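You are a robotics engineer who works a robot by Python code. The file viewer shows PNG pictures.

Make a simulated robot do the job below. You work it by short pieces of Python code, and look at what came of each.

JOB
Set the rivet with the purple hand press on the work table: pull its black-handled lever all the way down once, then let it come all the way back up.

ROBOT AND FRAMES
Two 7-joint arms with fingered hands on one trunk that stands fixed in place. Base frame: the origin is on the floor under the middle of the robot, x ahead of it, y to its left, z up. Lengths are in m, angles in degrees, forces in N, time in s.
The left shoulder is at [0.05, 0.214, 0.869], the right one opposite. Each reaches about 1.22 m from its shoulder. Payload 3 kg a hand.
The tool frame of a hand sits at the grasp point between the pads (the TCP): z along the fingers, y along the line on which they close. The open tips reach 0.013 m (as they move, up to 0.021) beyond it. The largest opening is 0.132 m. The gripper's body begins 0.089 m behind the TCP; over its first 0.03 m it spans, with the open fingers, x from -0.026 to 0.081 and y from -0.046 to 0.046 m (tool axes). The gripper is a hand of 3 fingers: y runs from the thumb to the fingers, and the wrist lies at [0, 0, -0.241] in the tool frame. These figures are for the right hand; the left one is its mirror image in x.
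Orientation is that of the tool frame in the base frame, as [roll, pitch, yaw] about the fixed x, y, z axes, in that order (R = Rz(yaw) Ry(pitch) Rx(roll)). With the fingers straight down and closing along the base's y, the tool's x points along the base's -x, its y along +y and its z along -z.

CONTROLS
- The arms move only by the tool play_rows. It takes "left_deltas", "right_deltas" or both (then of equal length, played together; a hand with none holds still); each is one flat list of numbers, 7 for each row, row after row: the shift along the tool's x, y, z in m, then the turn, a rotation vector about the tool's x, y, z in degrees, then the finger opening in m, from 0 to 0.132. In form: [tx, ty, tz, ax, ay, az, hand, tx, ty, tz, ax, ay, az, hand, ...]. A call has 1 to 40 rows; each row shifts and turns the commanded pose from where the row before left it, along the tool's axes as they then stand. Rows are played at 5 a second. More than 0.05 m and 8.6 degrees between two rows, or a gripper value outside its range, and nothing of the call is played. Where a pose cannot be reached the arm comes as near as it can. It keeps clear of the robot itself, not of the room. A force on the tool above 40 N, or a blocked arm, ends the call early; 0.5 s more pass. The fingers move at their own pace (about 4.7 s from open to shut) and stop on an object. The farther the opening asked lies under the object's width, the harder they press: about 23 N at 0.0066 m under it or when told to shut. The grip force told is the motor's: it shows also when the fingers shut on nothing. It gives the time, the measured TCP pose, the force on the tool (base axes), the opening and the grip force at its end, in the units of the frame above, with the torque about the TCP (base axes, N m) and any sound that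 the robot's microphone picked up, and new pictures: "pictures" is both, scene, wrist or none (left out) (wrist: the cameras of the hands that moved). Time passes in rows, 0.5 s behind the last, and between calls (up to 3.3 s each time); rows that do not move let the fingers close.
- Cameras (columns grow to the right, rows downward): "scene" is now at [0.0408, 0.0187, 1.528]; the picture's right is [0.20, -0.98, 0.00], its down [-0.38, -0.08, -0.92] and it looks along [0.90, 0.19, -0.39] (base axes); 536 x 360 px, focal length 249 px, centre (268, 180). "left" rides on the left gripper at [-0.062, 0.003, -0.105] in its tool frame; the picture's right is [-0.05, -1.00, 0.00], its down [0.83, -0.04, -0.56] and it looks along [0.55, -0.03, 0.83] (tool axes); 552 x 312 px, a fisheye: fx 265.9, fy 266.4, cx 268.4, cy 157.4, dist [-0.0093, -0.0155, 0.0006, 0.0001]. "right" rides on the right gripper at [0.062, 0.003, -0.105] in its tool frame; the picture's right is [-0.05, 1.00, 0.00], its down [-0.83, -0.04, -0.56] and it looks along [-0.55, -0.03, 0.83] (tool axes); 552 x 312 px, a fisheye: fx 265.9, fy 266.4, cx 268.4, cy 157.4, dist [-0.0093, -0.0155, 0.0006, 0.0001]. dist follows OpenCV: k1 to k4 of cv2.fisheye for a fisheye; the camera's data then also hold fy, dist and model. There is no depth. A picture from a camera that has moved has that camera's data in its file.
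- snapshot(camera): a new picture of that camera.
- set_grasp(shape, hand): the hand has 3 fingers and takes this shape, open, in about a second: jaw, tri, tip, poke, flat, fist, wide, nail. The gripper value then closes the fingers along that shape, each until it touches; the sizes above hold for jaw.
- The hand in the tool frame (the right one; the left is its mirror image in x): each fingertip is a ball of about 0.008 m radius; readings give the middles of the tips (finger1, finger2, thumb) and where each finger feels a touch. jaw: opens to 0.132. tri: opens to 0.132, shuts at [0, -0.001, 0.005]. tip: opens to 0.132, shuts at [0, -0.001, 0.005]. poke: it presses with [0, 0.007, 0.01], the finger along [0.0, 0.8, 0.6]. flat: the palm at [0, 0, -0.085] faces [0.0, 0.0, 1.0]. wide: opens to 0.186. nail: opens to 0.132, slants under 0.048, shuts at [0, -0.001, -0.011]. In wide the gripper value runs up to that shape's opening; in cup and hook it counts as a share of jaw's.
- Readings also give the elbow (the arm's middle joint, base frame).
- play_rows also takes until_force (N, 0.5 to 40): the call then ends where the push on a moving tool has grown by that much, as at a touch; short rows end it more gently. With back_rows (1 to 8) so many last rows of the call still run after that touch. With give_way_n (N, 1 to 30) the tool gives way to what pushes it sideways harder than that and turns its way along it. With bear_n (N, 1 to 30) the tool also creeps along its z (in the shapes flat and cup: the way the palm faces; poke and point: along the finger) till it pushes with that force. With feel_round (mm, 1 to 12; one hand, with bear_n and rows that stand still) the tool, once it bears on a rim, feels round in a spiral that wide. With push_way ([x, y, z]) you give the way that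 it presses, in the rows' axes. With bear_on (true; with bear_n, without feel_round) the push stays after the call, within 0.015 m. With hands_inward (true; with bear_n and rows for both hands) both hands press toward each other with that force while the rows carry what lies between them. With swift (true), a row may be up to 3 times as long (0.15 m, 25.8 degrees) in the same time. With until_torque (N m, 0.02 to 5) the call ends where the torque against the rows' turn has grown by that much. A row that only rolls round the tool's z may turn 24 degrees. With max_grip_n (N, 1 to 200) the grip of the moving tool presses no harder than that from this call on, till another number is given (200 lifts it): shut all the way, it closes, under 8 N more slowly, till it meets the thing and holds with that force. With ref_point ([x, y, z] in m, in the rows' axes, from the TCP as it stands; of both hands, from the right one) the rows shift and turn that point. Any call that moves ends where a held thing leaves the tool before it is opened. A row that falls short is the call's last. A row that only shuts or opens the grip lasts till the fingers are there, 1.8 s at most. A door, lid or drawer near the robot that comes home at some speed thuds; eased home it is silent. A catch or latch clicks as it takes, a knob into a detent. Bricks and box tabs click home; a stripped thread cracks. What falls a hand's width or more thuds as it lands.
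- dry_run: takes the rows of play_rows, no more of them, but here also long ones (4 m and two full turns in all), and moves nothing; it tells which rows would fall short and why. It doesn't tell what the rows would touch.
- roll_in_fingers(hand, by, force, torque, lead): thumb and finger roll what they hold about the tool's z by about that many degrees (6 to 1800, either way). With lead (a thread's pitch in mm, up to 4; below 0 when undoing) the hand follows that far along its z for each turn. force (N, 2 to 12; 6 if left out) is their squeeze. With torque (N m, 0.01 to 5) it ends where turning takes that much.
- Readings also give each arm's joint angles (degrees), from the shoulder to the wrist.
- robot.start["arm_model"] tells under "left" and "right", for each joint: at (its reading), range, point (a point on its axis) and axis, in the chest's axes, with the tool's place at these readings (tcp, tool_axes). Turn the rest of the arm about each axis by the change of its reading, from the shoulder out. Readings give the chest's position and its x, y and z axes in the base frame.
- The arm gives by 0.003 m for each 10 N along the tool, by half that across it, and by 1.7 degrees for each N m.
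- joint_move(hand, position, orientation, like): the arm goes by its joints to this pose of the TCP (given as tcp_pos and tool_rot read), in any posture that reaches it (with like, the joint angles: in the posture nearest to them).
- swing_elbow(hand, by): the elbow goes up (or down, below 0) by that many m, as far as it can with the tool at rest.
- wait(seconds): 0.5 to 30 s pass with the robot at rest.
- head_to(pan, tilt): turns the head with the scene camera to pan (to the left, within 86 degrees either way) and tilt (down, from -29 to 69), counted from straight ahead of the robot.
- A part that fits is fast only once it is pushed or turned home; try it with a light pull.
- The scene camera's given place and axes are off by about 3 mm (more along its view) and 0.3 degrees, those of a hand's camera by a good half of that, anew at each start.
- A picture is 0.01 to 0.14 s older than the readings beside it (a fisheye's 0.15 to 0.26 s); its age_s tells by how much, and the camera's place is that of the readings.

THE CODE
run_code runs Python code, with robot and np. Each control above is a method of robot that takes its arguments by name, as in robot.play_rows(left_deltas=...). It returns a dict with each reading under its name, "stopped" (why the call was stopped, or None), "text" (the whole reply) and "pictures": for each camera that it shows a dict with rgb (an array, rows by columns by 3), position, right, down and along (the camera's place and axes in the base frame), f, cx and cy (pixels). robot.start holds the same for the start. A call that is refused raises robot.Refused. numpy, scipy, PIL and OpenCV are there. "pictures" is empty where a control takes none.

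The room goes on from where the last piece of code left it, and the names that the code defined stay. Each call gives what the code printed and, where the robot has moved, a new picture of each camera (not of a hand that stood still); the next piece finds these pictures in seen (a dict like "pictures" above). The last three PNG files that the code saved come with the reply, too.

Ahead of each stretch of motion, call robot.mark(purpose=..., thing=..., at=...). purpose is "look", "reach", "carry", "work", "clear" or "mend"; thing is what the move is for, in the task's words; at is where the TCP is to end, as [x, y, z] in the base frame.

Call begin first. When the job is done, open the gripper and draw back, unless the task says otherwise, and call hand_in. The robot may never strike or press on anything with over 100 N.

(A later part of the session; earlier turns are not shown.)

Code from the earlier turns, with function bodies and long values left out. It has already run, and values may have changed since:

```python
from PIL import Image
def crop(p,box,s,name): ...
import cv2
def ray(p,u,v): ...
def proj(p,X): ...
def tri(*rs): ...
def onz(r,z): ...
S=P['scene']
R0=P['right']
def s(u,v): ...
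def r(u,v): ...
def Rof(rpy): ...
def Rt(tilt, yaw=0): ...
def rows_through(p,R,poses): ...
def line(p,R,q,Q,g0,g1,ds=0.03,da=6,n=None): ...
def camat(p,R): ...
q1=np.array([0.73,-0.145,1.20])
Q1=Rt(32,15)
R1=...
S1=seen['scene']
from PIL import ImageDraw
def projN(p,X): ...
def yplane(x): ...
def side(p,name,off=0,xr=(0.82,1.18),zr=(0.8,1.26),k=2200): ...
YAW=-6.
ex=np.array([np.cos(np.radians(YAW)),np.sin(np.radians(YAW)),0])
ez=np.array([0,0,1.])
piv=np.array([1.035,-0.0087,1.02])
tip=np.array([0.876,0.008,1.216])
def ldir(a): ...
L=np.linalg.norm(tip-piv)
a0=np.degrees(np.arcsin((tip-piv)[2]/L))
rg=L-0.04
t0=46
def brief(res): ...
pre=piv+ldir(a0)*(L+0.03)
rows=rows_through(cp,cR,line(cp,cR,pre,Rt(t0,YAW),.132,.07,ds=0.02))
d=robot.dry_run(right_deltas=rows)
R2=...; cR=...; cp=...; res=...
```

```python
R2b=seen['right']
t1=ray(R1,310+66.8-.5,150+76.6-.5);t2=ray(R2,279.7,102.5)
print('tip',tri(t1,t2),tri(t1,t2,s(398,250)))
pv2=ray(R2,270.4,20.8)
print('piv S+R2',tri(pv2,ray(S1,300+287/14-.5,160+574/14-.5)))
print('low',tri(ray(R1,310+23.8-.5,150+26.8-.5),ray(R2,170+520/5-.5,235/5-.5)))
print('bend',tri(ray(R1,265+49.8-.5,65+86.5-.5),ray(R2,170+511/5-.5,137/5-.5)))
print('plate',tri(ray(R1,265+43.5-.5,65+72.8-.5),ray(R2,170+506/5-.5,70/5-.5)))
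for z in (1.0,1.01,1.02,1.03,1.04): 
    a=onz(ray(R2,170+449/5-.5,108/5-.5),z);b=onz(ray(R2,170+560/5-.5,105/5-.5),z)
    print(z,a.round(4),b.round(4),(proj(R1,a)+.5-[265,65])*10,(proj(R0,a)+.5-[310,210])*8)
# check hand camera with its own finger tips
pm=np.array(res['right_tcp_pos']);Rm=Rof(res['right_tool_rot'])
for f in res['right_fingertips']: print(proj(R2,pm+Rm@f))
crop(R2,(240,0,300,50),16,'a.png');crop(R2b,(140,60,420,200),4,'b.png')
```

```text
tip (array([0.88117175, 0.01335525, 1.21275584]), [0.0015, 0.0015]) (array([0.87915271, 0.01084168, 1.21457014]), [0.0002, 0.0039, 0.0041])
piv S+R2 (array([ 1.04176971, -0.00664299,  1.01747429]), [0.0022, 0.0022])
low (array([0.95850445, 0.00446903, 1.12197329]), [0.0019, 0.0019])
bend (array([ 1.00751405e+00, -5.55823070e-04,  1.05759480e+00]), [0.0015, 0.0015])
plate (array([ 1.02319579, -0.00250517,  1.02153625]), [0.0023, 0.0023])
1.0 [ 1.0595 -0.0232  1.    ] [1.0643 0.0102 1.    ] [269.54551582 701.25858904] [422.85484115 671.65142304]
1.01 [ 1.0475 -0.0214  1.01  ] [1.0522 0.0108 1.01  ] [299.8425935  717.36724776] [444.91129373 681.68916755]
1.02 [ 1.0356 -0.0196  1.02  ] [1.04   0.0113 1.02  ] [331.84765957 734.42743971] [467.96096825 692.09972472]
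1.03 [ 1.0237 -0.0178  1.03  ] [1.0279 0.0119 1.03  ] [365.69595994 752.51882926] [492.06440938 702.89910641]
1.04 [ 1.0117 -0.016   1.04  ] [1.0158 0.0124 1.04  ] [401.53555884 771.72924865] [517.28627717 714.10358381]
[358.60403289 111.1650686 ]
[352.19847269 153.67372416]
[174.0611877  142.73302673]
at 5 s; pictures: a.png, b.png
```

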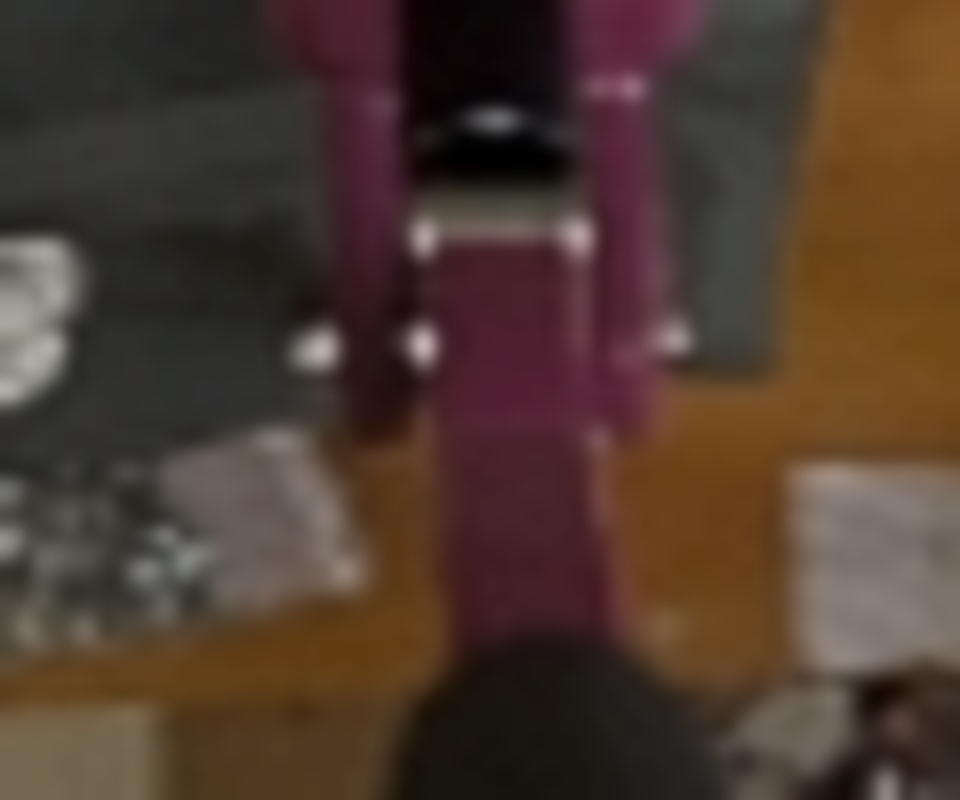

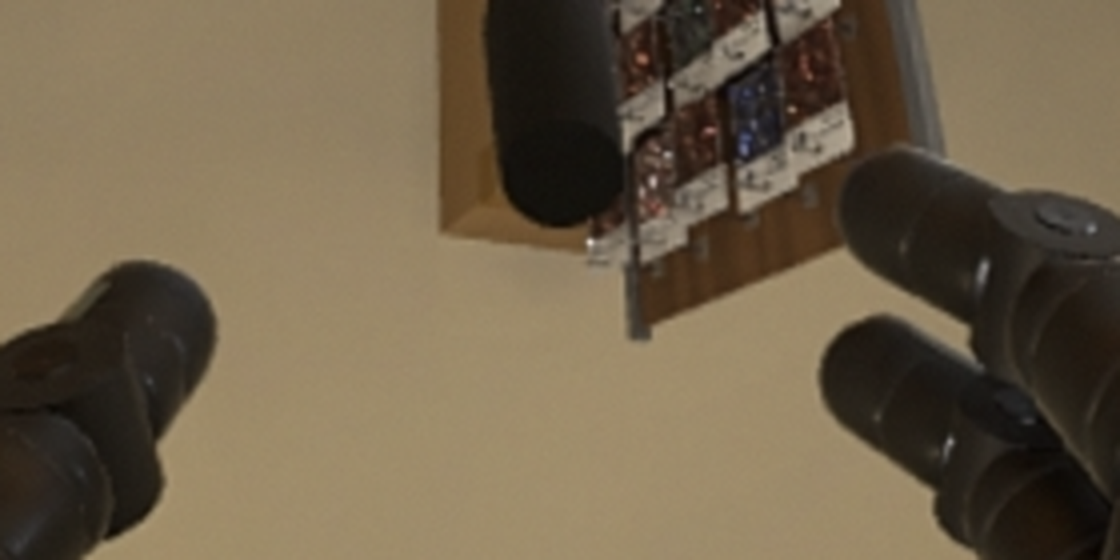

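```python
YAW=-6.3
ex=np.array([np.cos(np.radians(YAW)),np.sin(np.radians(YAW)),0]);ey=np.cross(ez,ex)
piv=np.array([1.040,-0.007,1.018]);tip=np.array([0.880,0.0107,1.2138])
L=np.linalg.norm(tip-piv);a0=np.degrees(np.arcsin((tip-piv)[2]/L));rg=L-0.036
pv=piv-0.001*ey
g=pv+ldir(a0)*rg;G=Rt(t0,YAW);print(L,a0,g)
rows=rows_through(cp,cR,line(cp,cR,g,G,.07,.042,ds=0.012))
d=robot.dry_run(right_deltas=rows);print(d['text'])
if 'every row' in d['text']:
    robot.mark(purpose='reach',thing='black-handled lever of the purple hand press',at=g.tolist())
    res=robot.play_rows(right_deltas=rows+[0,0,0,0,0,0,0.0]*2);brief(res)
    cp,cR=g,G
```

```text
0.25347767160047846 50.57482672605754 [0.9026108  0.00716183 1.18599163]
every row is in reach
right fingertips at the last pose, as now bent (base frame): [[0.902, 0.05, 1.175], [0.919, 0.048, 1.192], [0.9, -0.04, 1.184]]
{'stopped': None, 't': 8.4, 'tcp_pos': [0.903, 0.0047, 1.186], 'tool_rot': [179.8, 46.2, 173.3], 'wrist_force': [1.7, -0.6, -0.5], 'mean force': [1.79, 0.37, 0.12], 'ft_torque': [0.04, 0.04, 0.02], 'opening': 0.0096, 'grasp_force': 22.8, 'shape': 'jaw', 'fingertips': [[0.0118, 0.0164, 0.0062], [-0.0127, 0.0075, 0.0041], [-0.0002, -0.0128, 0.0042]], 'touch': [[0.0092, 0.0123, 0.0057], [-0.0063, 0.007, 0.0043], [0.0013, -0.0074, 0.0048]], 'joint angles': [-1.1, 18.5, -12.0, 1.5, -9.7, 25.3, -58.4], 'elbow': [0.4775, -0.0677, 1.3184], "right joints allow a turn about the tool's z of": [230.0, -110.0]}
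["right joints allow a turn about the tool's z of: [230.0, -110.0]"]
at 8 s; pictures: scene, right
```

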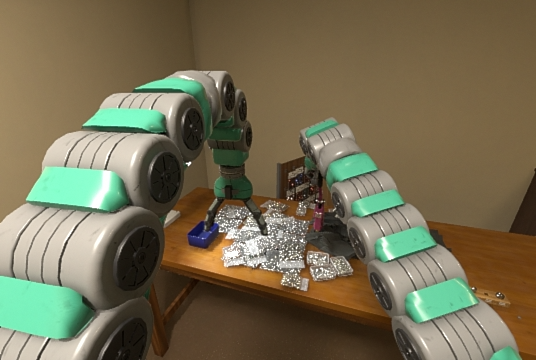

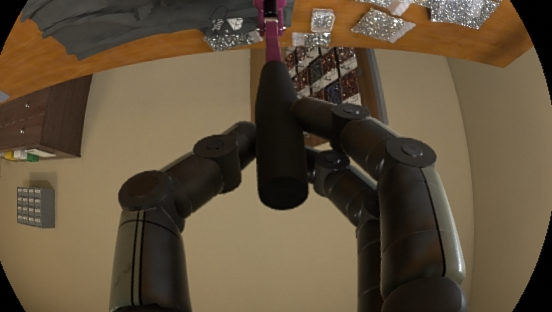

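```python
def arc(a_from,a_to,step=2.0):
    n=int(np.ceil(abs(a_to-a_from)/step))
    return [(pv+ldir(a)*rg,Rt(t0+a0-a,YAW),0.0) for a in np.linspace(a_from,a_to,n+1)[1:]]
def state(res):
    p=np.array(res['right_tcp_pos'])-pv;a=np.degrees(np.arctan2(p[2],-p@ex));F=np.array(res.get('right_mean force',res['right_wrist_force']))
    print('angle %.1f r %.4f side %.4f | F tang(up) %.1f rad %.1f side %.1f'%(a,np.hypot(p[2],p@ex),p@ey,F@ldir(a+90),F@ldir(a),F@ey));return a
ps=arc(a0,30)
robot.mark(purpose='work',thing='black-handled lever of the purple hand press',at=ps[-1][0].tolist())
res=robot.play_rows(right_deltas=rows_through(cp,cR,ps),until_force=20);brief(res);state(res)
if not res['stopped']: cp,cR=ps[-1][:2];ac=30
```

```text
{'stopped': None, 't': 12.0, 'tcp_pos': [0.8525, 0.011, 1.1281], 'tool_rot': [179.0, 66.8, 173.0], 'wrist_force': [-2.1, -1.7, 7.0], 'ft_torque': [0.03, 0.06, 0.01], 'opening': 0.0096, 'grasp_force': 22.7, 'shape': 'jaw', 'fingertips': [[0.0121, 0.0147, 0.0047], [-0.0127, 0.0075, 0.0041], [-0.0002, -0.0128, 0.0042]], 'touch': [[0.0087, 0.0109, 0.0057], [-0.0069, 0.0063, 0.0031], [0.0008, -0.0071, 0.0035]], 'joint angles': [6.7, 9.0, -27.5, 17.0, -7.9, 6.5, -27.4], 'elbow': [0.355, -0.0021, 1.3046], "right joints allow a turn about the tool's z of": [210.0, -180.0]}
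["right joints allow a turn about the tool's z of: [210.0, -180.0]"]
angle 30.3 r 0.2182 side -0.0017 | F tang(up) 5.1 rad 5.2 side -1.9
at 12 s; pictures: scene, right
```

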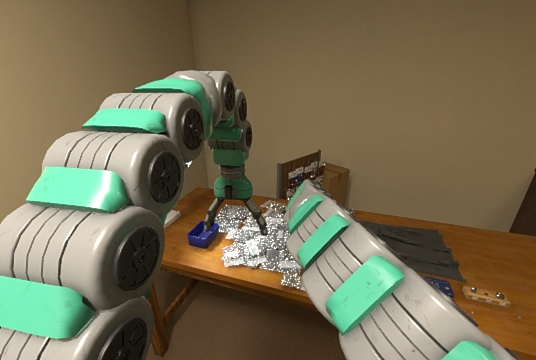

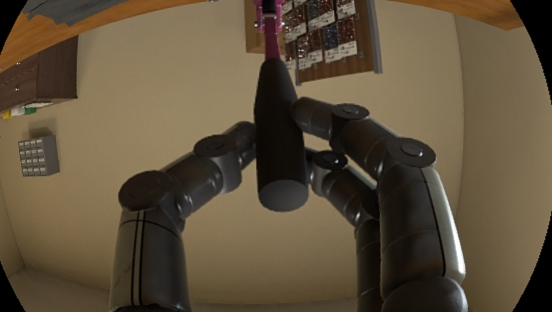

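```python
R4=seen['right']
crop(R4,(240,0,300,50),16,'a.png');crop(R4,(180,0,400,230),4,'b.png')
print(proj(R4,piv))
print(robot.dry_run(right_deltas=rows_through(cp,cR,arc(30,-15)))['text'])
```

```text
[267.90579696  29.13286908]
every row is in reach
right fingertips at the last pose, as now bent (base frame): [[0.842, 0.029, 0.953], [0.832, 0.023, 0.974], [0.834, 0.001, 0.963]]
at 12 s; pictures: scene, a.png, b.png
```

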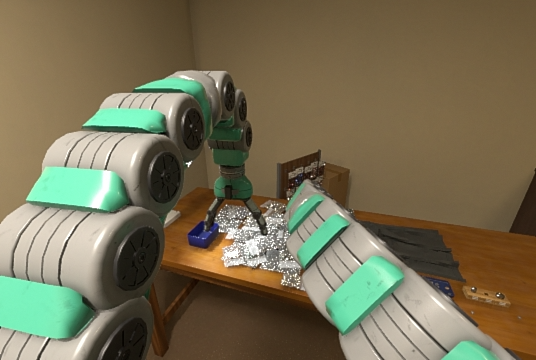

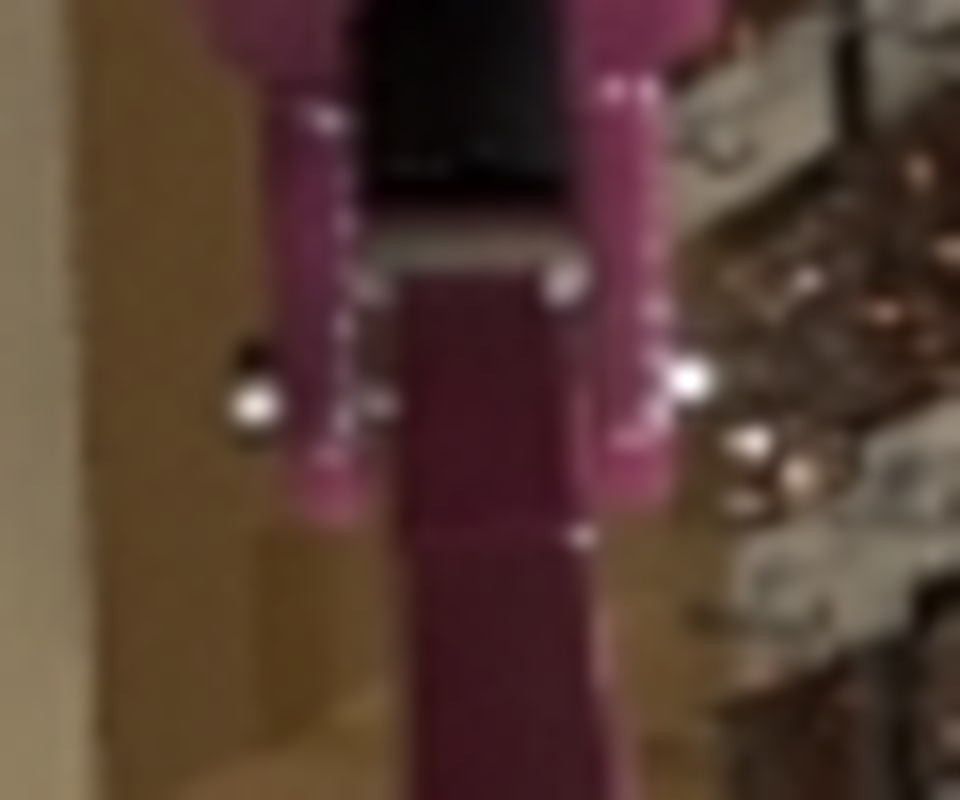

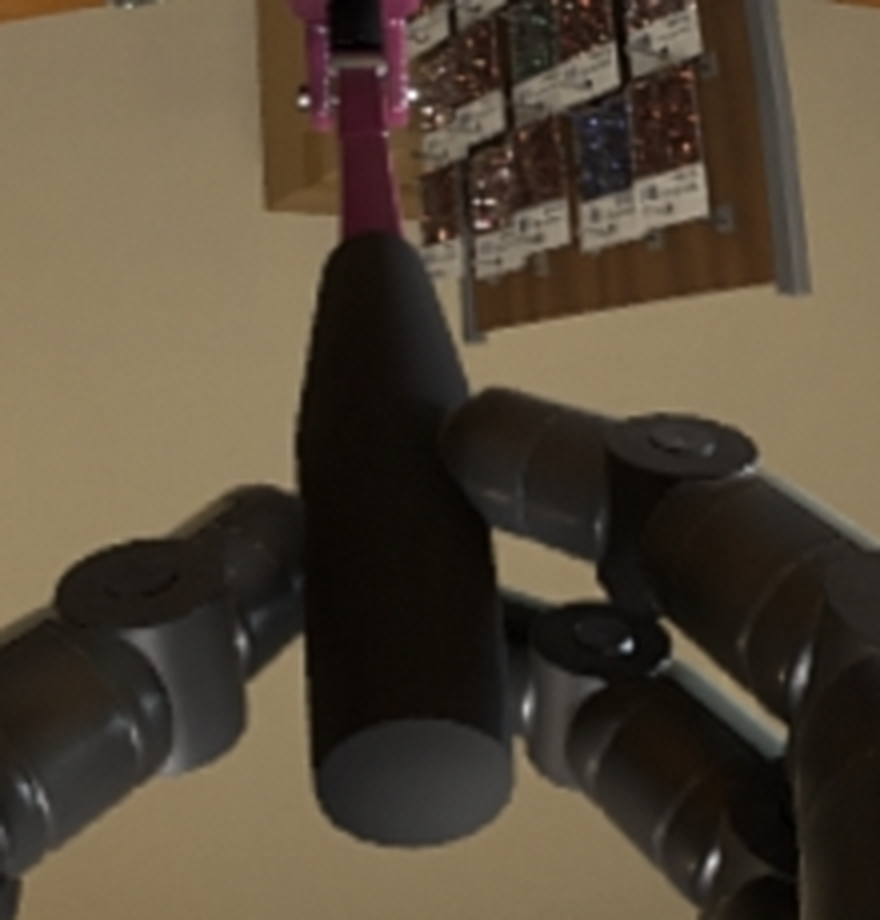

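```python
print(tri(ray(R2,270.4,20.8),ray(R4,268.9,23.4)))
print(tri(ray(R2,270.4,22.1),ray(R4,268.9,24.7)))
print(tri(ray(R2,270.4,20.8),ray(R4,268.9,23.4),ray(S1,300+287/14-.5,160+578/14-.5)))
for X in ([1.04,-.007,1.018],[1.045,-.007,1.012],[1.04,-.007,1.012],[1.05,-.007,1.008]): print(X,proj(R2,X),proj(R4,X),(proj(S1,X)+.5-[300,160])*14)
```

```text
(array([ 1.05513181, -0.00646243,  1.00569541]), [0.0006, 0.0006])
(array([ 1.05685506, -0.00674747,  1.00689563]), [0.0006, 0.0006])
(array([ 1.05611144, -0.0074332 ,  1.00658079]), [0.002, 0.0012, 0.003])
[1.04, -0.007, 1.018] [268.5418239   20.85378595] [267.90579696  29.13286908] [281.16489458 576.03669409]
[1.045, -0.007, 1.012] [268.85176722  19.88197412] [268.18258184  25.7047846 ] [279.87104089 585.7000862 ]
[1.04, -0.007, 1.012] [268.36598745  17.79293446] [267.63891629  24.49436769] [279.62815824 592.98717363]
[1.05, -0.007, 1.008] [269.2090321   19.93581416] [268.53628796  23.89678069] [279.09871175 589.66143076]
at 12 s; pictures: none, as the robot has not moved
```

```python
pv=np.array([1.048,-0.0092,1.008])
p=cp-pv;ac=np.degrees(np.arctan2(p[2],-p@ex));rg=np.hypot(p[2],p@ex)+0.001
tc=t0+a0-30;a0=ac+(a0-30);print(ac,rg,a0)
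ps=arc(ac,-2,1.5)
robot.mark(purpose='work',thing='black-handled lever of the purple hand press',at=ps[-1][0].tolist())
res=robot.play_rows(right_deltas=rows_through(cp,cR,ps),until_force=18);brief(res);state(res)
if not res['stopped']: cp,cR=ps[-1][:2];ac=-2
```

```text
31.138837464074616 0.2306184636710451 51.71366419013215
{'stopped': "stopped in row 20 (right hand): the force on the tool changed by as much as was asked; the commanded pose now lies on the row's line, as far along as the tool got", 't': 17.2, 'tcp_pos': [0.8184, 0.0148, 1.0361], 'tool_rot': [6.2, 85.9, 0.1], 'wrist_force': [1.6, -0.4, 9.9], 'ft_torque': [0.03, 0.08, 0.06], 'opening': 0.0102, 'grasp_force': 23.0, 'shape': 'jaw', 'fingertips': [[0.0117, 0.0167, 0.0046], [-0.0121, 0.0084, 0.0047], [-0.0001, -0.0116, 0.0033]], 'touch': [[0.0088, 0.0123, 0.0061], [-0.0059, 0.0074, 0.0042], [0.0012, -0.0066, 0.0022]], 'joint angles': [-9.0, 13.4, -31.6, 25.3, -105.7, 16.1, 89.1], 'elbow': [0.3396, 0.0615, 1.1692], "right joints allow a turn about the tool's z of": [80.0, -260.0]}
["right joints allow a turn about the tool's z of: [80.0, -260.0]", 'heard: thud', "stopped in row 20 (right hand): the force on the tool changed by as much as was asked; the commanded pose now lies on the row's line, as far along as the tool got"]
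angle 6.9 r 0.2326 side -0.0013 | F tang(up) 10.0 rad -0.4 side -0.2
at 17 s; pictures: scene, right
```

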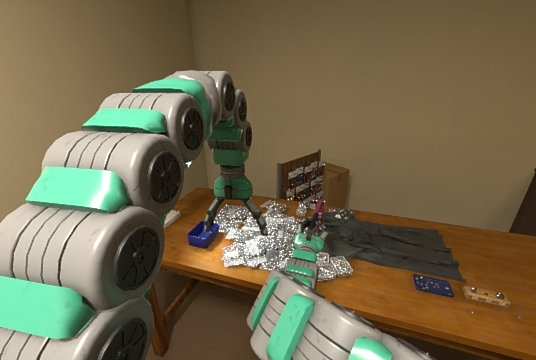

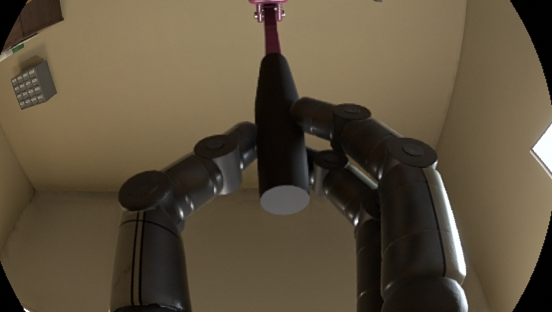

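```python
R5=seen['right'];S5=seen['scene'];print(res['text'])
crop(R5,(240,0,300,50),16,'a.png');crop(S5,(270,170,380,290),8,'b.png')
print(proj(R5,[1.048,-.007,1.008]))
print(tri(ray(R2,270.4,20.8),ray(R4,268.9,23.4),ray(R5,269,14.5)))
Lp=robot.snapshot(camera='left')['pictures']['left'];crop(Lp,(0,0,552,312),2,'c.png')
```

```text
t: 17.2
left_tcp_pos: [0.5587, 0.2141, 1.16]
left_tool_rot: [-180.0, 0.1, 180.0]
left_wrist_force: [-0.2, 0.6, 0.0]
left_ft_torque: [0.03, -0.01, -0.03]
left_opening: 0.1321
left_grasp_force: 0.1
left_shape: jaw
left_fingertips: [[-0.0116, 0.0737, 0.005], [0.012, 0.0746, 0.0048], [0.0001, -0.0746, 0.0039]]
left_joint angles: [-0.3, 5.9, 0.2, 15.4, -0.3, 33.6, 90.1]
left_elbow: [0.3084, 0.2143, 1.4676]
right_tcp_pos: [0.8184, 0.0148, 1.0361]
right_tool_rot: [6.2, 85.9, 0.1]
right_wrist_force: [1.6, -0.4, 9.9]
right_ft_torque: [0.03, 0.08, 0.06]
right_opening: 0.0102
right_grasp_force: 23.0
right_shape: jaw
right_fingertips: [[0.0117, 0.0167, 0.0046], [-0.0121, 0.0084, 0.0047], [-0.0001, -0.0116, 0.0033]]
right_touch: [[0.0088, 0.0123, 0.0061], [-0.0059, 0.0074, 0.0042], [0.0012, -0.0066, 0.0022]]
right_joint angles: [-9.0, 13.4, -31.6, 25.3, -105.7, 16.1, 89.1]
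right_elbow: [0.3396, 0.0615, 1.1692]
right joints allow a turn about the tool's z of: [80.0, -260.0]
chest position: [-0.0012, -0.0, 0.9544]
chest axes: [[1.0, 0.0001, 0.0001], [-0.0001, 1.0, 0.0], [-0.0001, 0.0, 1.0]]
head pan, tilt: [11.6, 22.9]
heard: thud
stopped in row 20 (right hand): the force on the tool changed by as much as was asked; the commanded pose now lies on the row's line, as far along as the tool got
[269.23894258  16.47446929]
(array([ 1.05438392, -0.00685936,  1.00612699]), [0.0011, 0.0002, 0.0009])
at 17 s; pictures: a.png, b.png, c.png
```

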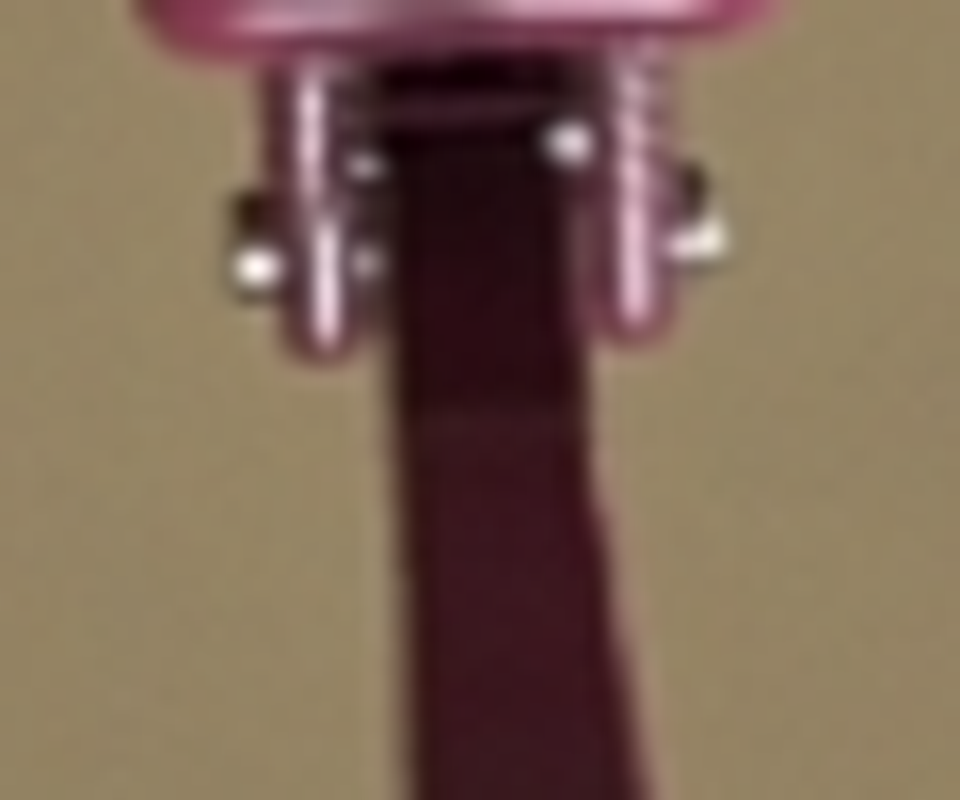

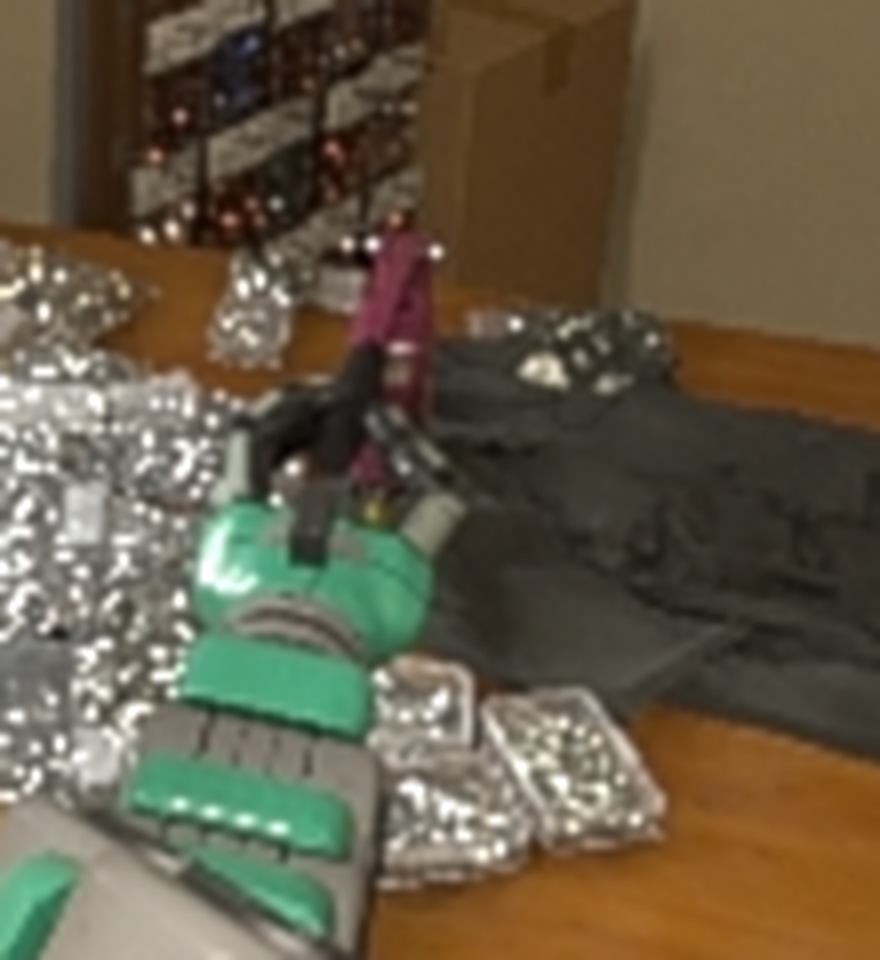

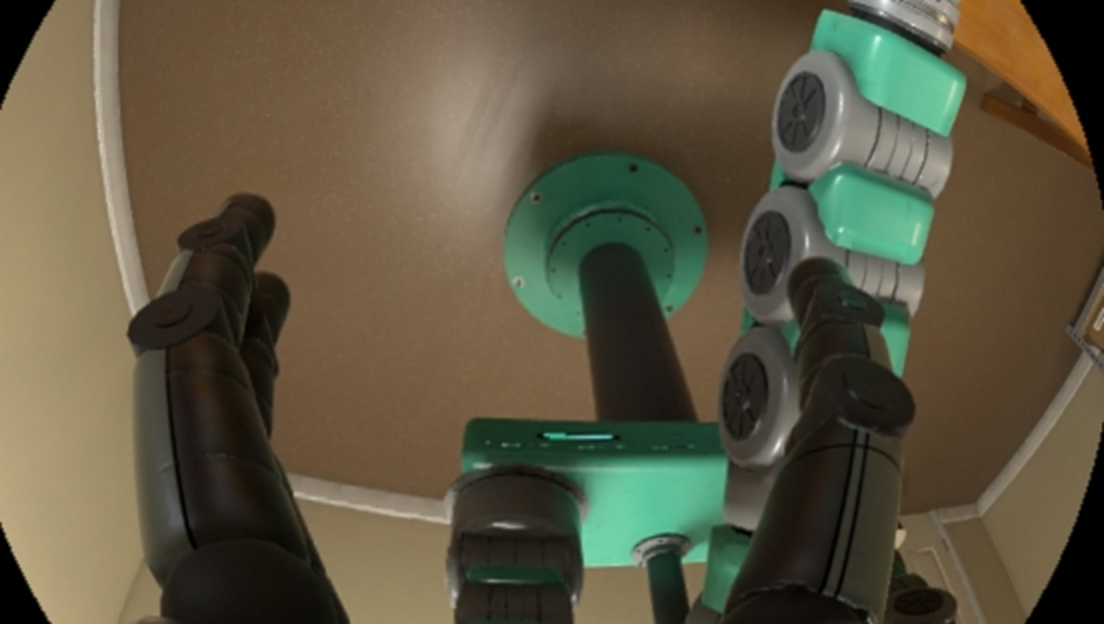

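```python
Rm=Rof(res['right_tool_rot']);pm=np.array(res['right_tcp_pos'])
dv=Rm.T@(-ldir(6+90))*0.0015
robot.mark(purpose='work',thing='black-handled lever of the purple hand press',at=(pm-ldir(96)*0.006).tolist())
res=robot.play_rows(right_deltas=[float(x) for x in list(dv)+[0,0,0,0.0]]*4+[0,0,0,0,0,0,0.0]*3,until_force=24);brief(res);state(res)
```

```text
{'stopped': None, 't': 18.8, 'tcp_pos': [0.8184, 0.0144, 1.0317], 'tool_rot': [5.8, 85.7, -0.1], 'wrist_force': [0.4, -1.3, 15.3], 'mean force': [-0.44, -1.52, 15.5], 'ft_torque': [0.06, 0.01, 0.05], 'opening': 0.0105, 'grasp_force': 22.9, 'shape': 'jaw', 'fingertips': [[0.0117, 0.0167, 0.0046], [-0.0121, 0.0083, 0.0038], [-0.0001, -0.0116, 0.0033]], 'touch': [[0.009, 0.0122, 0.0052], [-0.0072, 0.0074, 0.0042], [0.001, -0.0071, 0.0027]], 'joint angles': [-10.8, 13.8, -29.7, 25.6, -108.0, 17.0, 89.4], 'elbow': [0.3418, 0.0605, 1.1732], "right joints allow a turn about the tool's z of": [110.0, -260.0]}
["right joints allow a turn about the tool's z of: [110.0, -260.0]"]
angle 5.9 r 0.2320 side -0.0017 | F tang(up) 15.4 rad 1.9 side -1.6
at 19 s; pictures: scene, right
```

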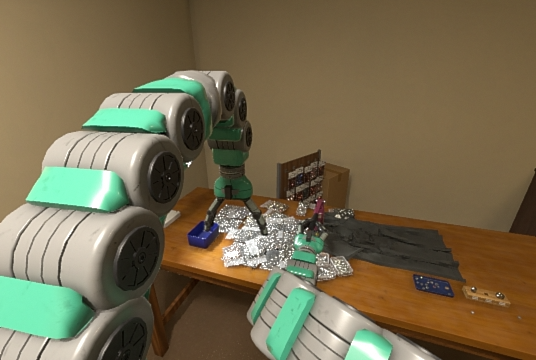

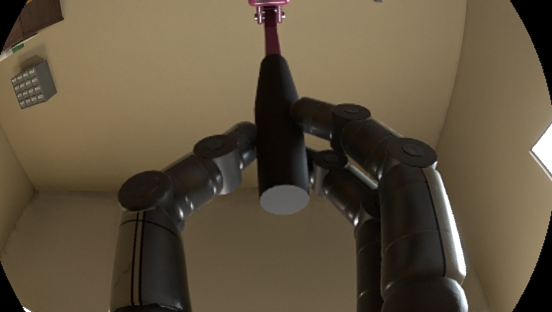

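```python
R6=seen['right']
Rm=Rof(res['right_tool_rot']);pm=np.array(res['right_tcp_pos'])
dv=Rm.T@(-ldir(5+90))*0.00125
robot.mark(purpose='work',thing='black-handled lever of the purple hand press',at=(pm-ldir(95)*0.005).tolist())
res=robot.play_rows(right_deltas=[float(x) for x in list(dv)+[0,0,0,0.0]]*4+[0,0,0,0,0,0,0.0]*3,until_force=20);brief(res);state(res)
```

```text
{'stopped': None, 't': 20.4, 'tcp_pos': [0.8182, 0.0145, 1.0313], 'tool_rot': [7.6, 85.3, 1.4], 'wrist_force': [3.5, -3.2, 31.6], 'mean force': [2.53, -2.49, 30.04], 'ft_torque': [0.06, -0.03, 0.0], 'opening': 0.0105, 'grasp_force': 23.1, 'shape': 'jaw', 'fingertips': [[0.0125, 0.0146, 0.0055], [-0.012, 0.0078, 0.0051], [0.0002, -0.0128, 0.0034]], 'touch': [[0.009, 0.0118, 0.0047], [-0.0073, 0.0066, 0.0039], [0.0007, -0.0069, 0.003]], 'joint angles': [-10.8, 13.9, -29.8, 25.6, -107.8, 17.2, 89.5], 'elbow': [0.3431, 0.0623, 1.1668], "right joints allow a turn about the tool's z of": [80.0, -260.0]}
["right joints allow a turn about the tool's z of: [80.0, -260.0]"]
angle 5.8 r 0.2322 side -0.0017 | F tang(up) 30.2 rad 0.2 side -2.2
at 20 s; pictures: scene
```

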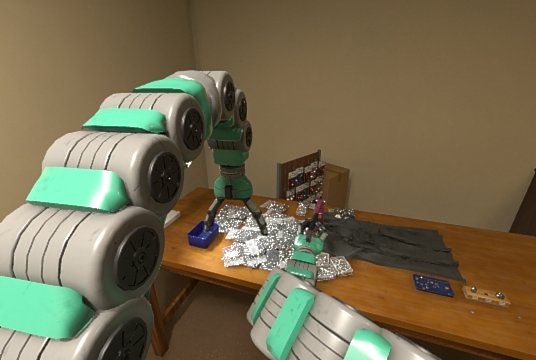

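```python
S7=seen['scene'];crop(S7,(295,190,340,250),16,'a.png')
R7=robot.snapshot(camera='right')['pictures']['right'];crop(R7,(240,0,300,50),16,'b.png')
Rm=Rof(res['right_tool_rot']);pm=np.array(res['right_tcp_pos'])
# commanded pose, estimated: about 6.5 mm below the measured one
cR=Rt(t0+a0-3.6,YAW);cp=pv+ldir(5.8-1.7)*(rg+0.0005)
ps=arc(4.1,a0,2.0)
print(cp,pm,ps[-1][0],g)
print(robot.dry_run(right_deltas=rows_through(cp,cR,ps))['text'])
```

```text
[0.81886518 0.01609672 1.02452438] [0.8182 0.0145 1.0313] [0.90597359 0.00647986 1.189018  ] [0.9026108  0.00716183 1.18599163]
every row is in reach
right fingertips at the last pose, as now bent (base frame): [[0.902, 0.021, 1.173], [0.918, 0.012, 1.191], [0.906, -0.007, 1.183]]
at 20 s; pictures: scene, a.png, b.png
```

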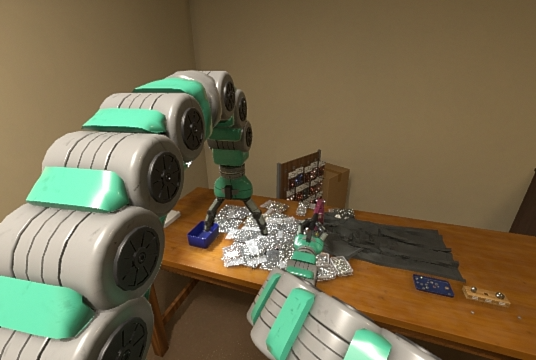

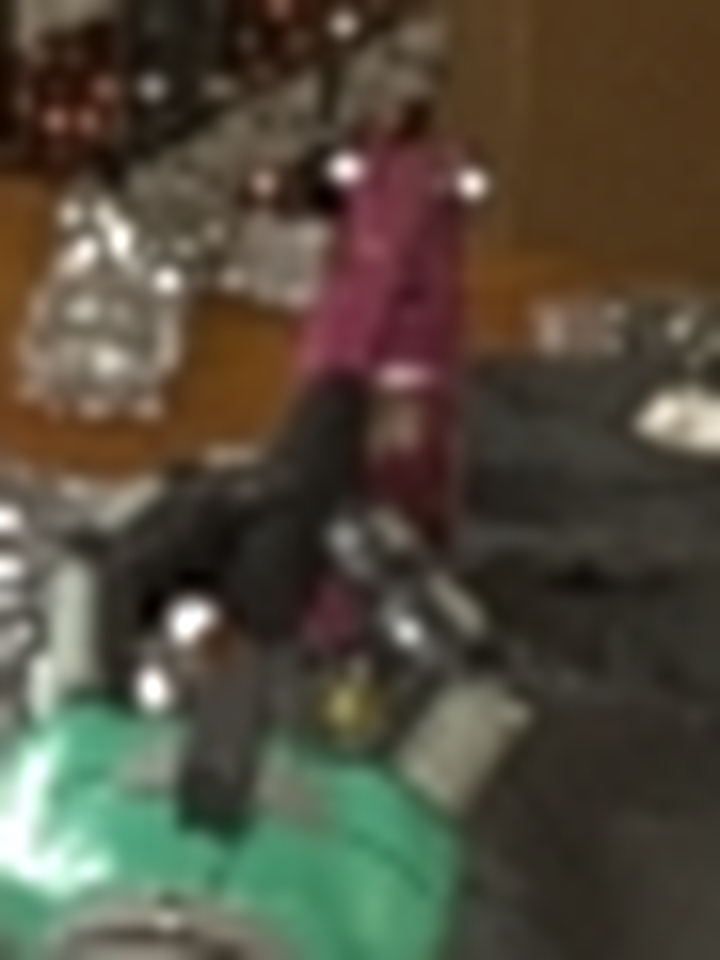

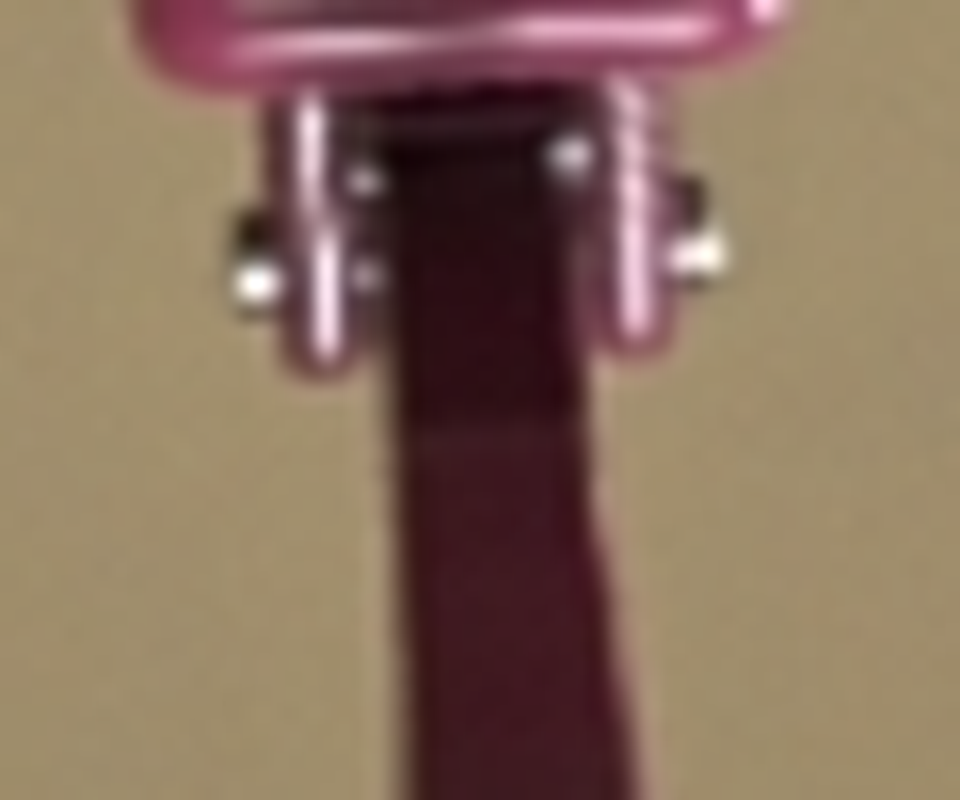

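```python
angs=list(np.linspace(4.1,47.2,26)[1:])+[48.4,49.3,49.9,50.2]
ps=[(pv+ldir(a)*(rg+0.0005*(50.2-a)/46),Rt(t0+(94.1-t0)*(50.6-a)/(50.6-4.1),YAW),0.0) for a in angs]
rows=rows_through(cp,cR,ps)
d=robot.dry_run(right_deltas=rows);print(d['text'])
if 'every row' in d['text']:
    robot.mark(purpose='work',thing='black-handled lever of the purple hand press',at=ps[-1][0].tolist())
    res=robot.play_rows(right_deltas=rows);brief(res);state(res)
    if not res['stopped']: cp,cR=ps[-1][:2]
```

```text
every row is in reach
right fingertips at the last pose, as now bent (base frame): [[0.898, 0.022, 1.17], [0.914, 0.013, 1.187], [0.902, -0.007, 1.18]]
{'stopped': None, 't': 26.5, 'tcp_pos': [0.9008, 0.0061, 1.1835], 'tool_rot': [179.8, 46.7, 173.8], 'wrist_force': [-1.6, -3.1, 4.8], 'ft_torque': [0.02, 0.01, 0.02], 'opening': 0.0106, 'grasp_force': 22.6, 'shape': 'jaw', 'fingertips': [[0.0124, 0.0158, 0.0054], [-0.0119, 0.0073, 0.0047], [0.0005, -0.0123, 0.0023]], 'touch': [[0.0087, 0.0123, 0.006], [-0.0081, 0.0057, 0.0028], [0.0005, -0.0073, 0.0037]], 'joint angles': [-43.6, 18.1, 12.6, 2.2, -32.7, 23.2, -68.2], 'elbow': [0.4561, -0.0285, 1.3211], "right joints allow a turn about the tool's z of": [250.0, -110.0]}
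["right joints allow a turn about the tool's z of: [250.0, -110.0]"]
angle 49.9 r 0.2296 side -0.0009 | F tang(up) 2.1 rad 4.5 side -3.3
at 27 s; pictures: scene, right
```

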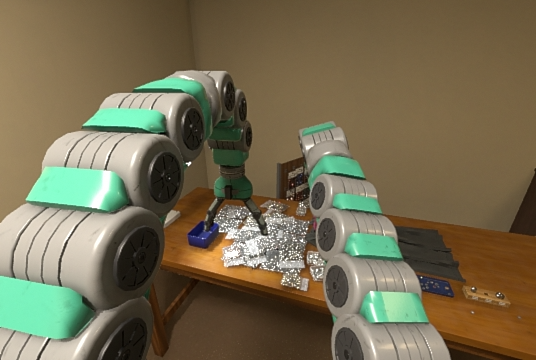

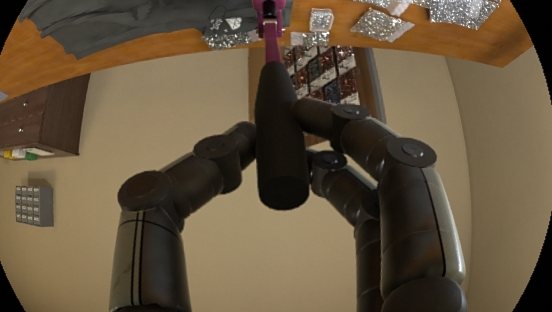

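```python
Gp=Rt(t0+1,YAW)
ps=[(cp,cR,0.05)]+line(cp,cR,pre,Gp,.05,.072,ds=0.017)+line(pre,Gp,q1,Q1,.072,.132,ds=0.02)
rows=rows_through(cp,cR,ps)
d=robot.dry_run(right_deltas=rows);print(d['text'])
if 'every row' in d['text']:
    robot.mark(purpose='clear',thing='black-handled lever of the purple hand press',at=q1.tolist())
    res=robot.play_rows(right_deltas=rows);brief(res)
    R8=robot.snapshot(camera='right')['pictures']['right'];S8=robot.snapshot(camera='scene')['pictures']['scene']
    side(R8,'a.png');crop(R8,(310,150,400,245),10,'b.png')
    Image.fromarray(np.vstack([S['rgb'][140:320,170:520],S8['rgb'][140:320,170:520]]).astype(np.uint8)).resize((1050,1080),Image.LANCZOS).save('c.png')
    X=tri(t1,t2)[0];print((proj(R8,X)-proj(R1,X))*10+[668,766])
```

```text
every row is in reach
right fingertips at the last pose, as now bent (base frame): [[0.718, -0.132, 1.186], [0.74, -0.136, 1.199], [0.735, -0.157, 1.194]]
{'stopped': None, 't': 32.3, 'tcp_pos': [0.7303, -0.1461, 1.1957], 'tool_rot': [179.5, 32.0, -165.2], 'wrist_force': [0.0, 0.3, -0.5], 'ft_torque': [-0.02, 0.0, 0.02], 'opening': 0.1309, 'grasp_force': 0.1, 'shape': 'jaw', 'fingertips': [[0.0116, 0.0734, 0.0051], [-0.0119, 0.0745, 0.0055], [0.0001, -0.0741, 0.0044]], 'joint angles': [-37.1, 5.1, 19.9, 13.2, -38.4, 23.9, -91.1], 'elbow': [0.3386, -0.2465, 1.4258], "right joints allow a turn about the tool's z of": [270.0, -80.0]}
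["right joints allow a turn about the tool's z of: [270.0, -80.0]"]
[660.80287165 784.92094209]
at 32 s; pictures: scene, right, a.png, b.png, c.png
```

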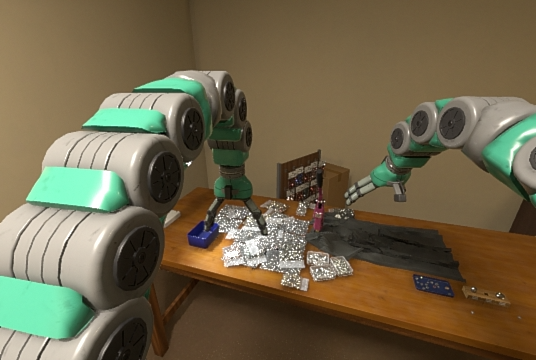

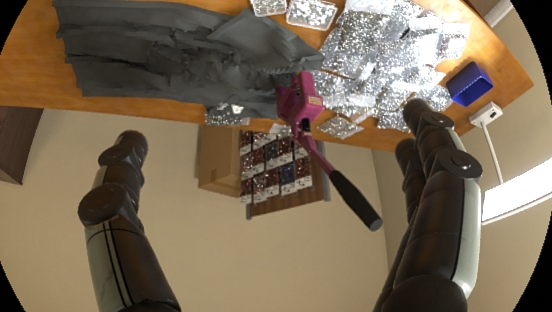

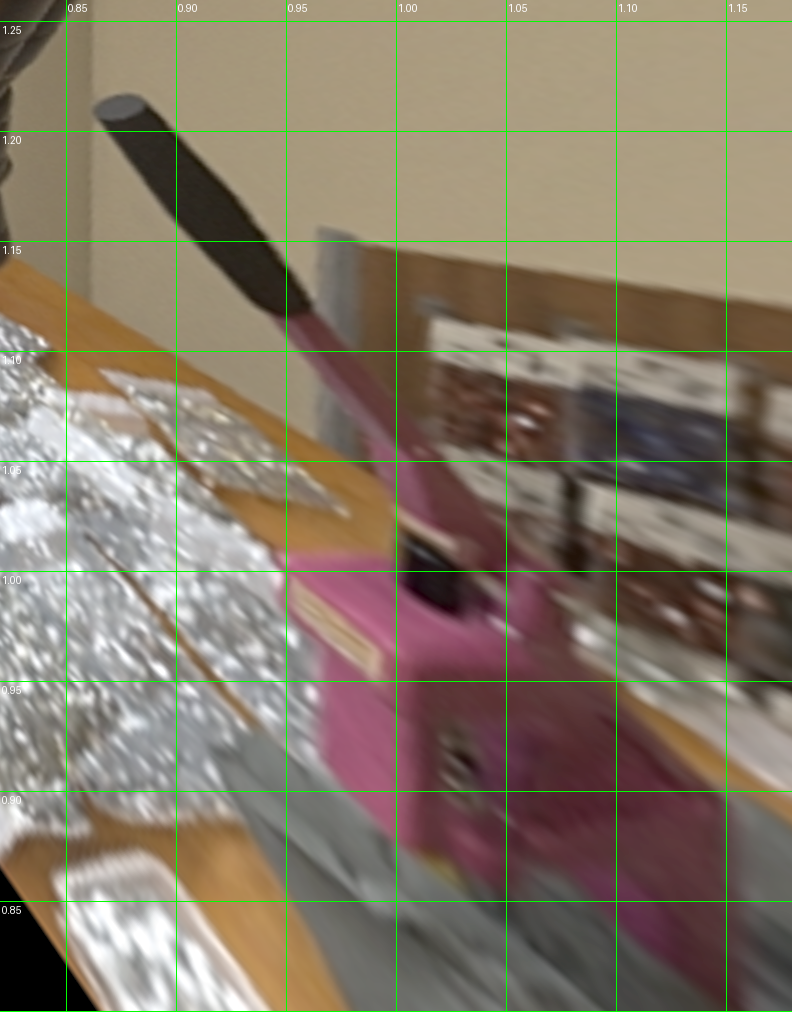

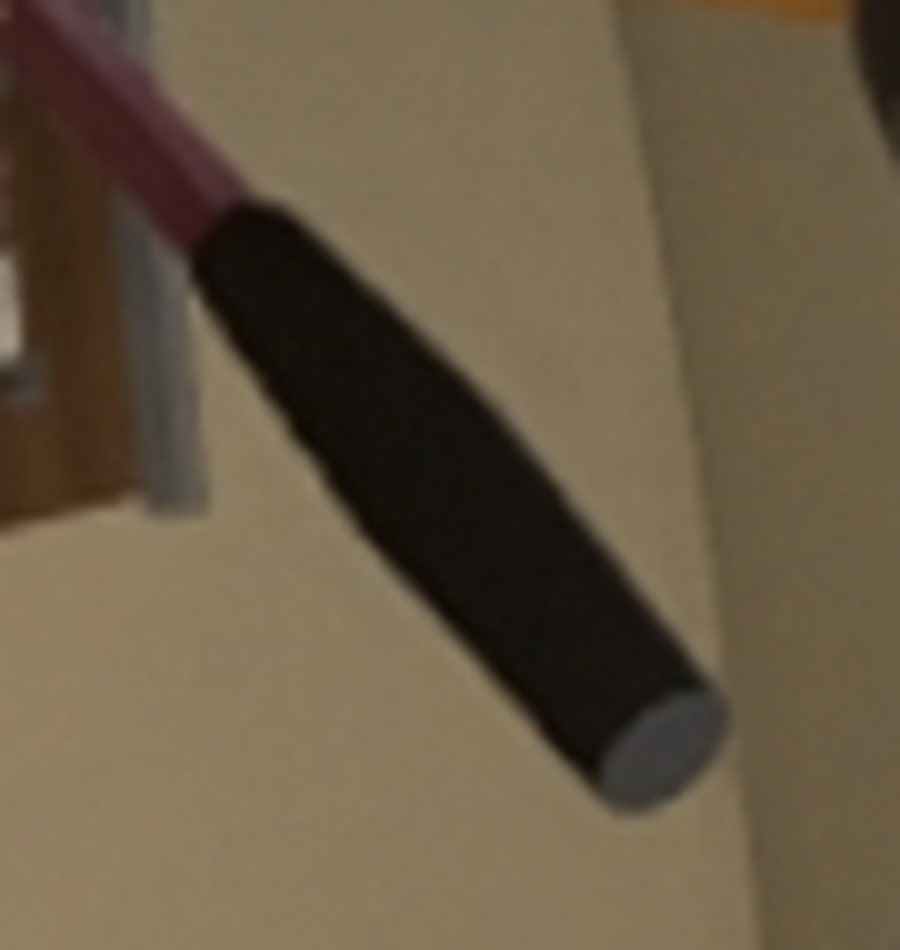

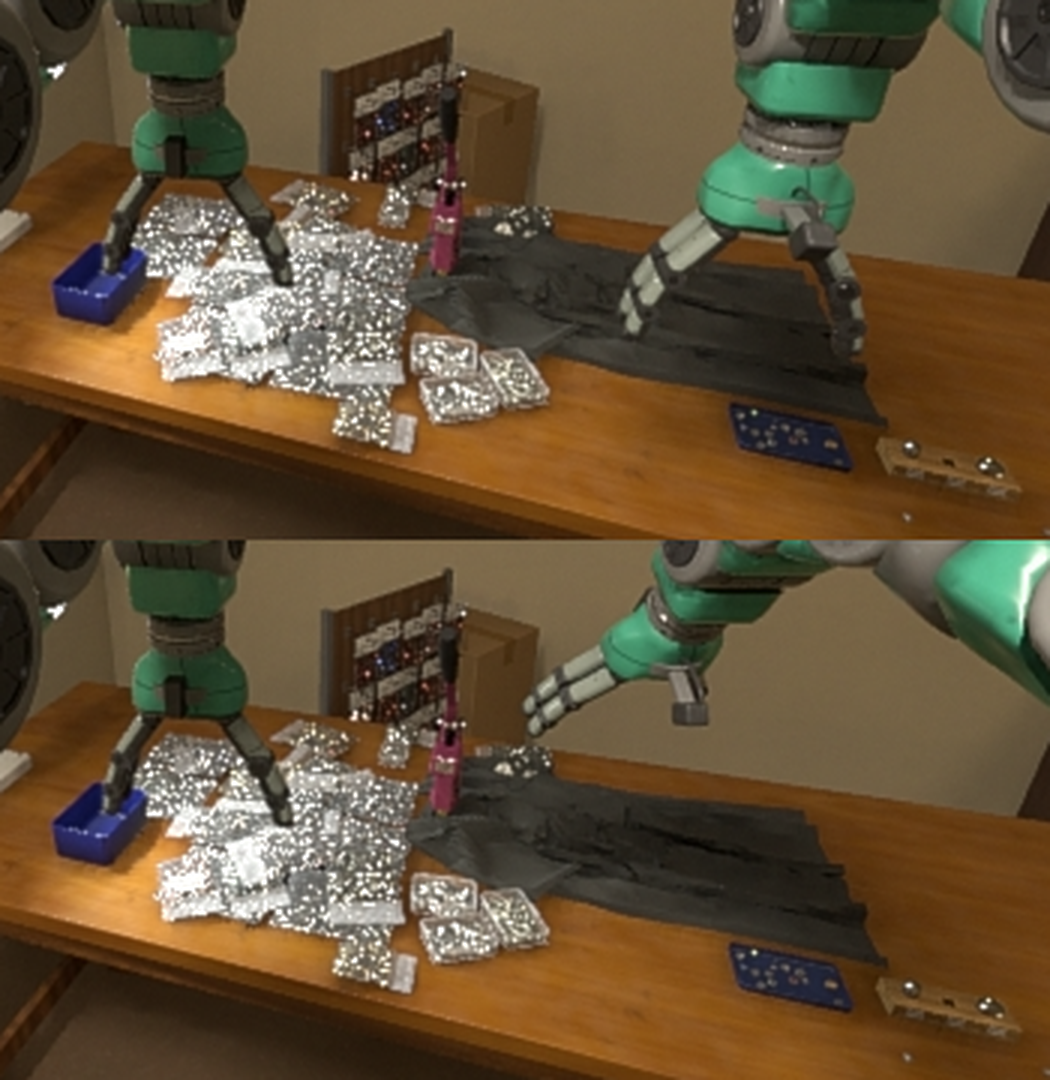

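```python
Image.fromarray(np.hstack([S['rgb'][160:240,300:340],S8['rgb'][160:240,300:340]]).astype(np.uint8)).resize((960,960),Image.LANCZOS).save('a.png')
```

```text
at 32 s; pictures: a.png
```

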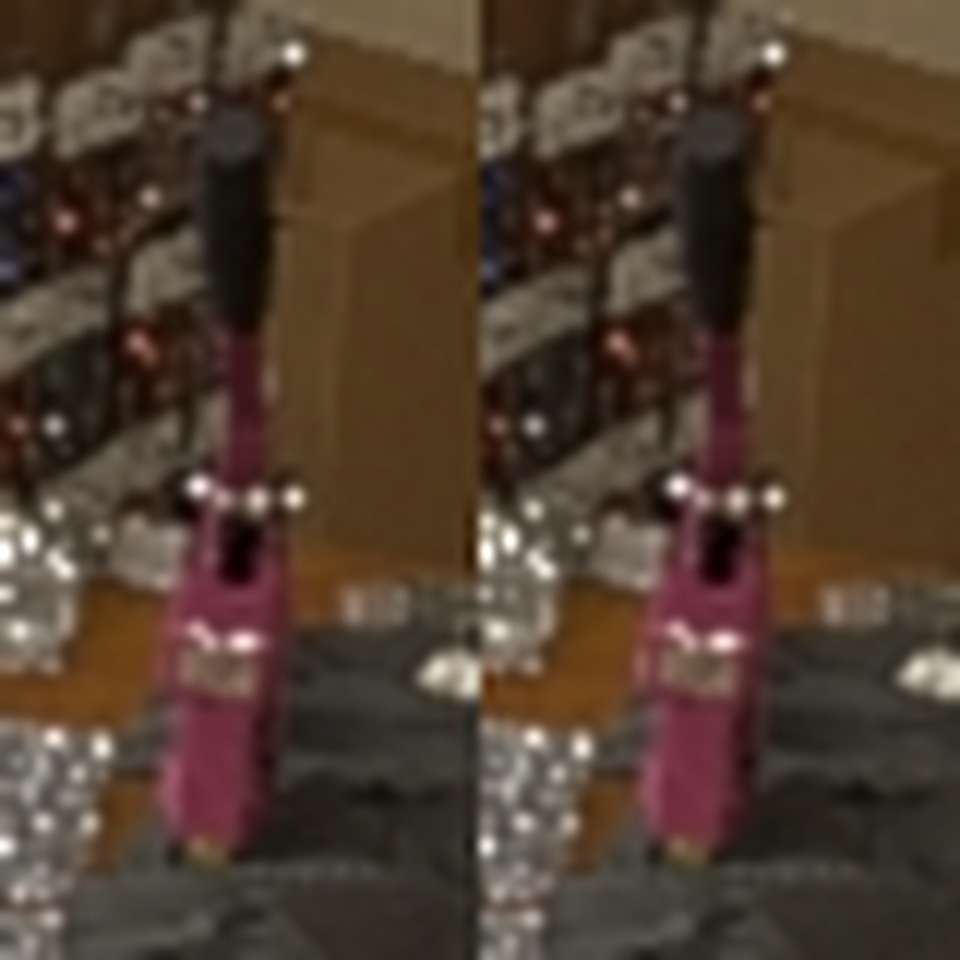

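Request:
hand_in()

```text
Handed in.
```

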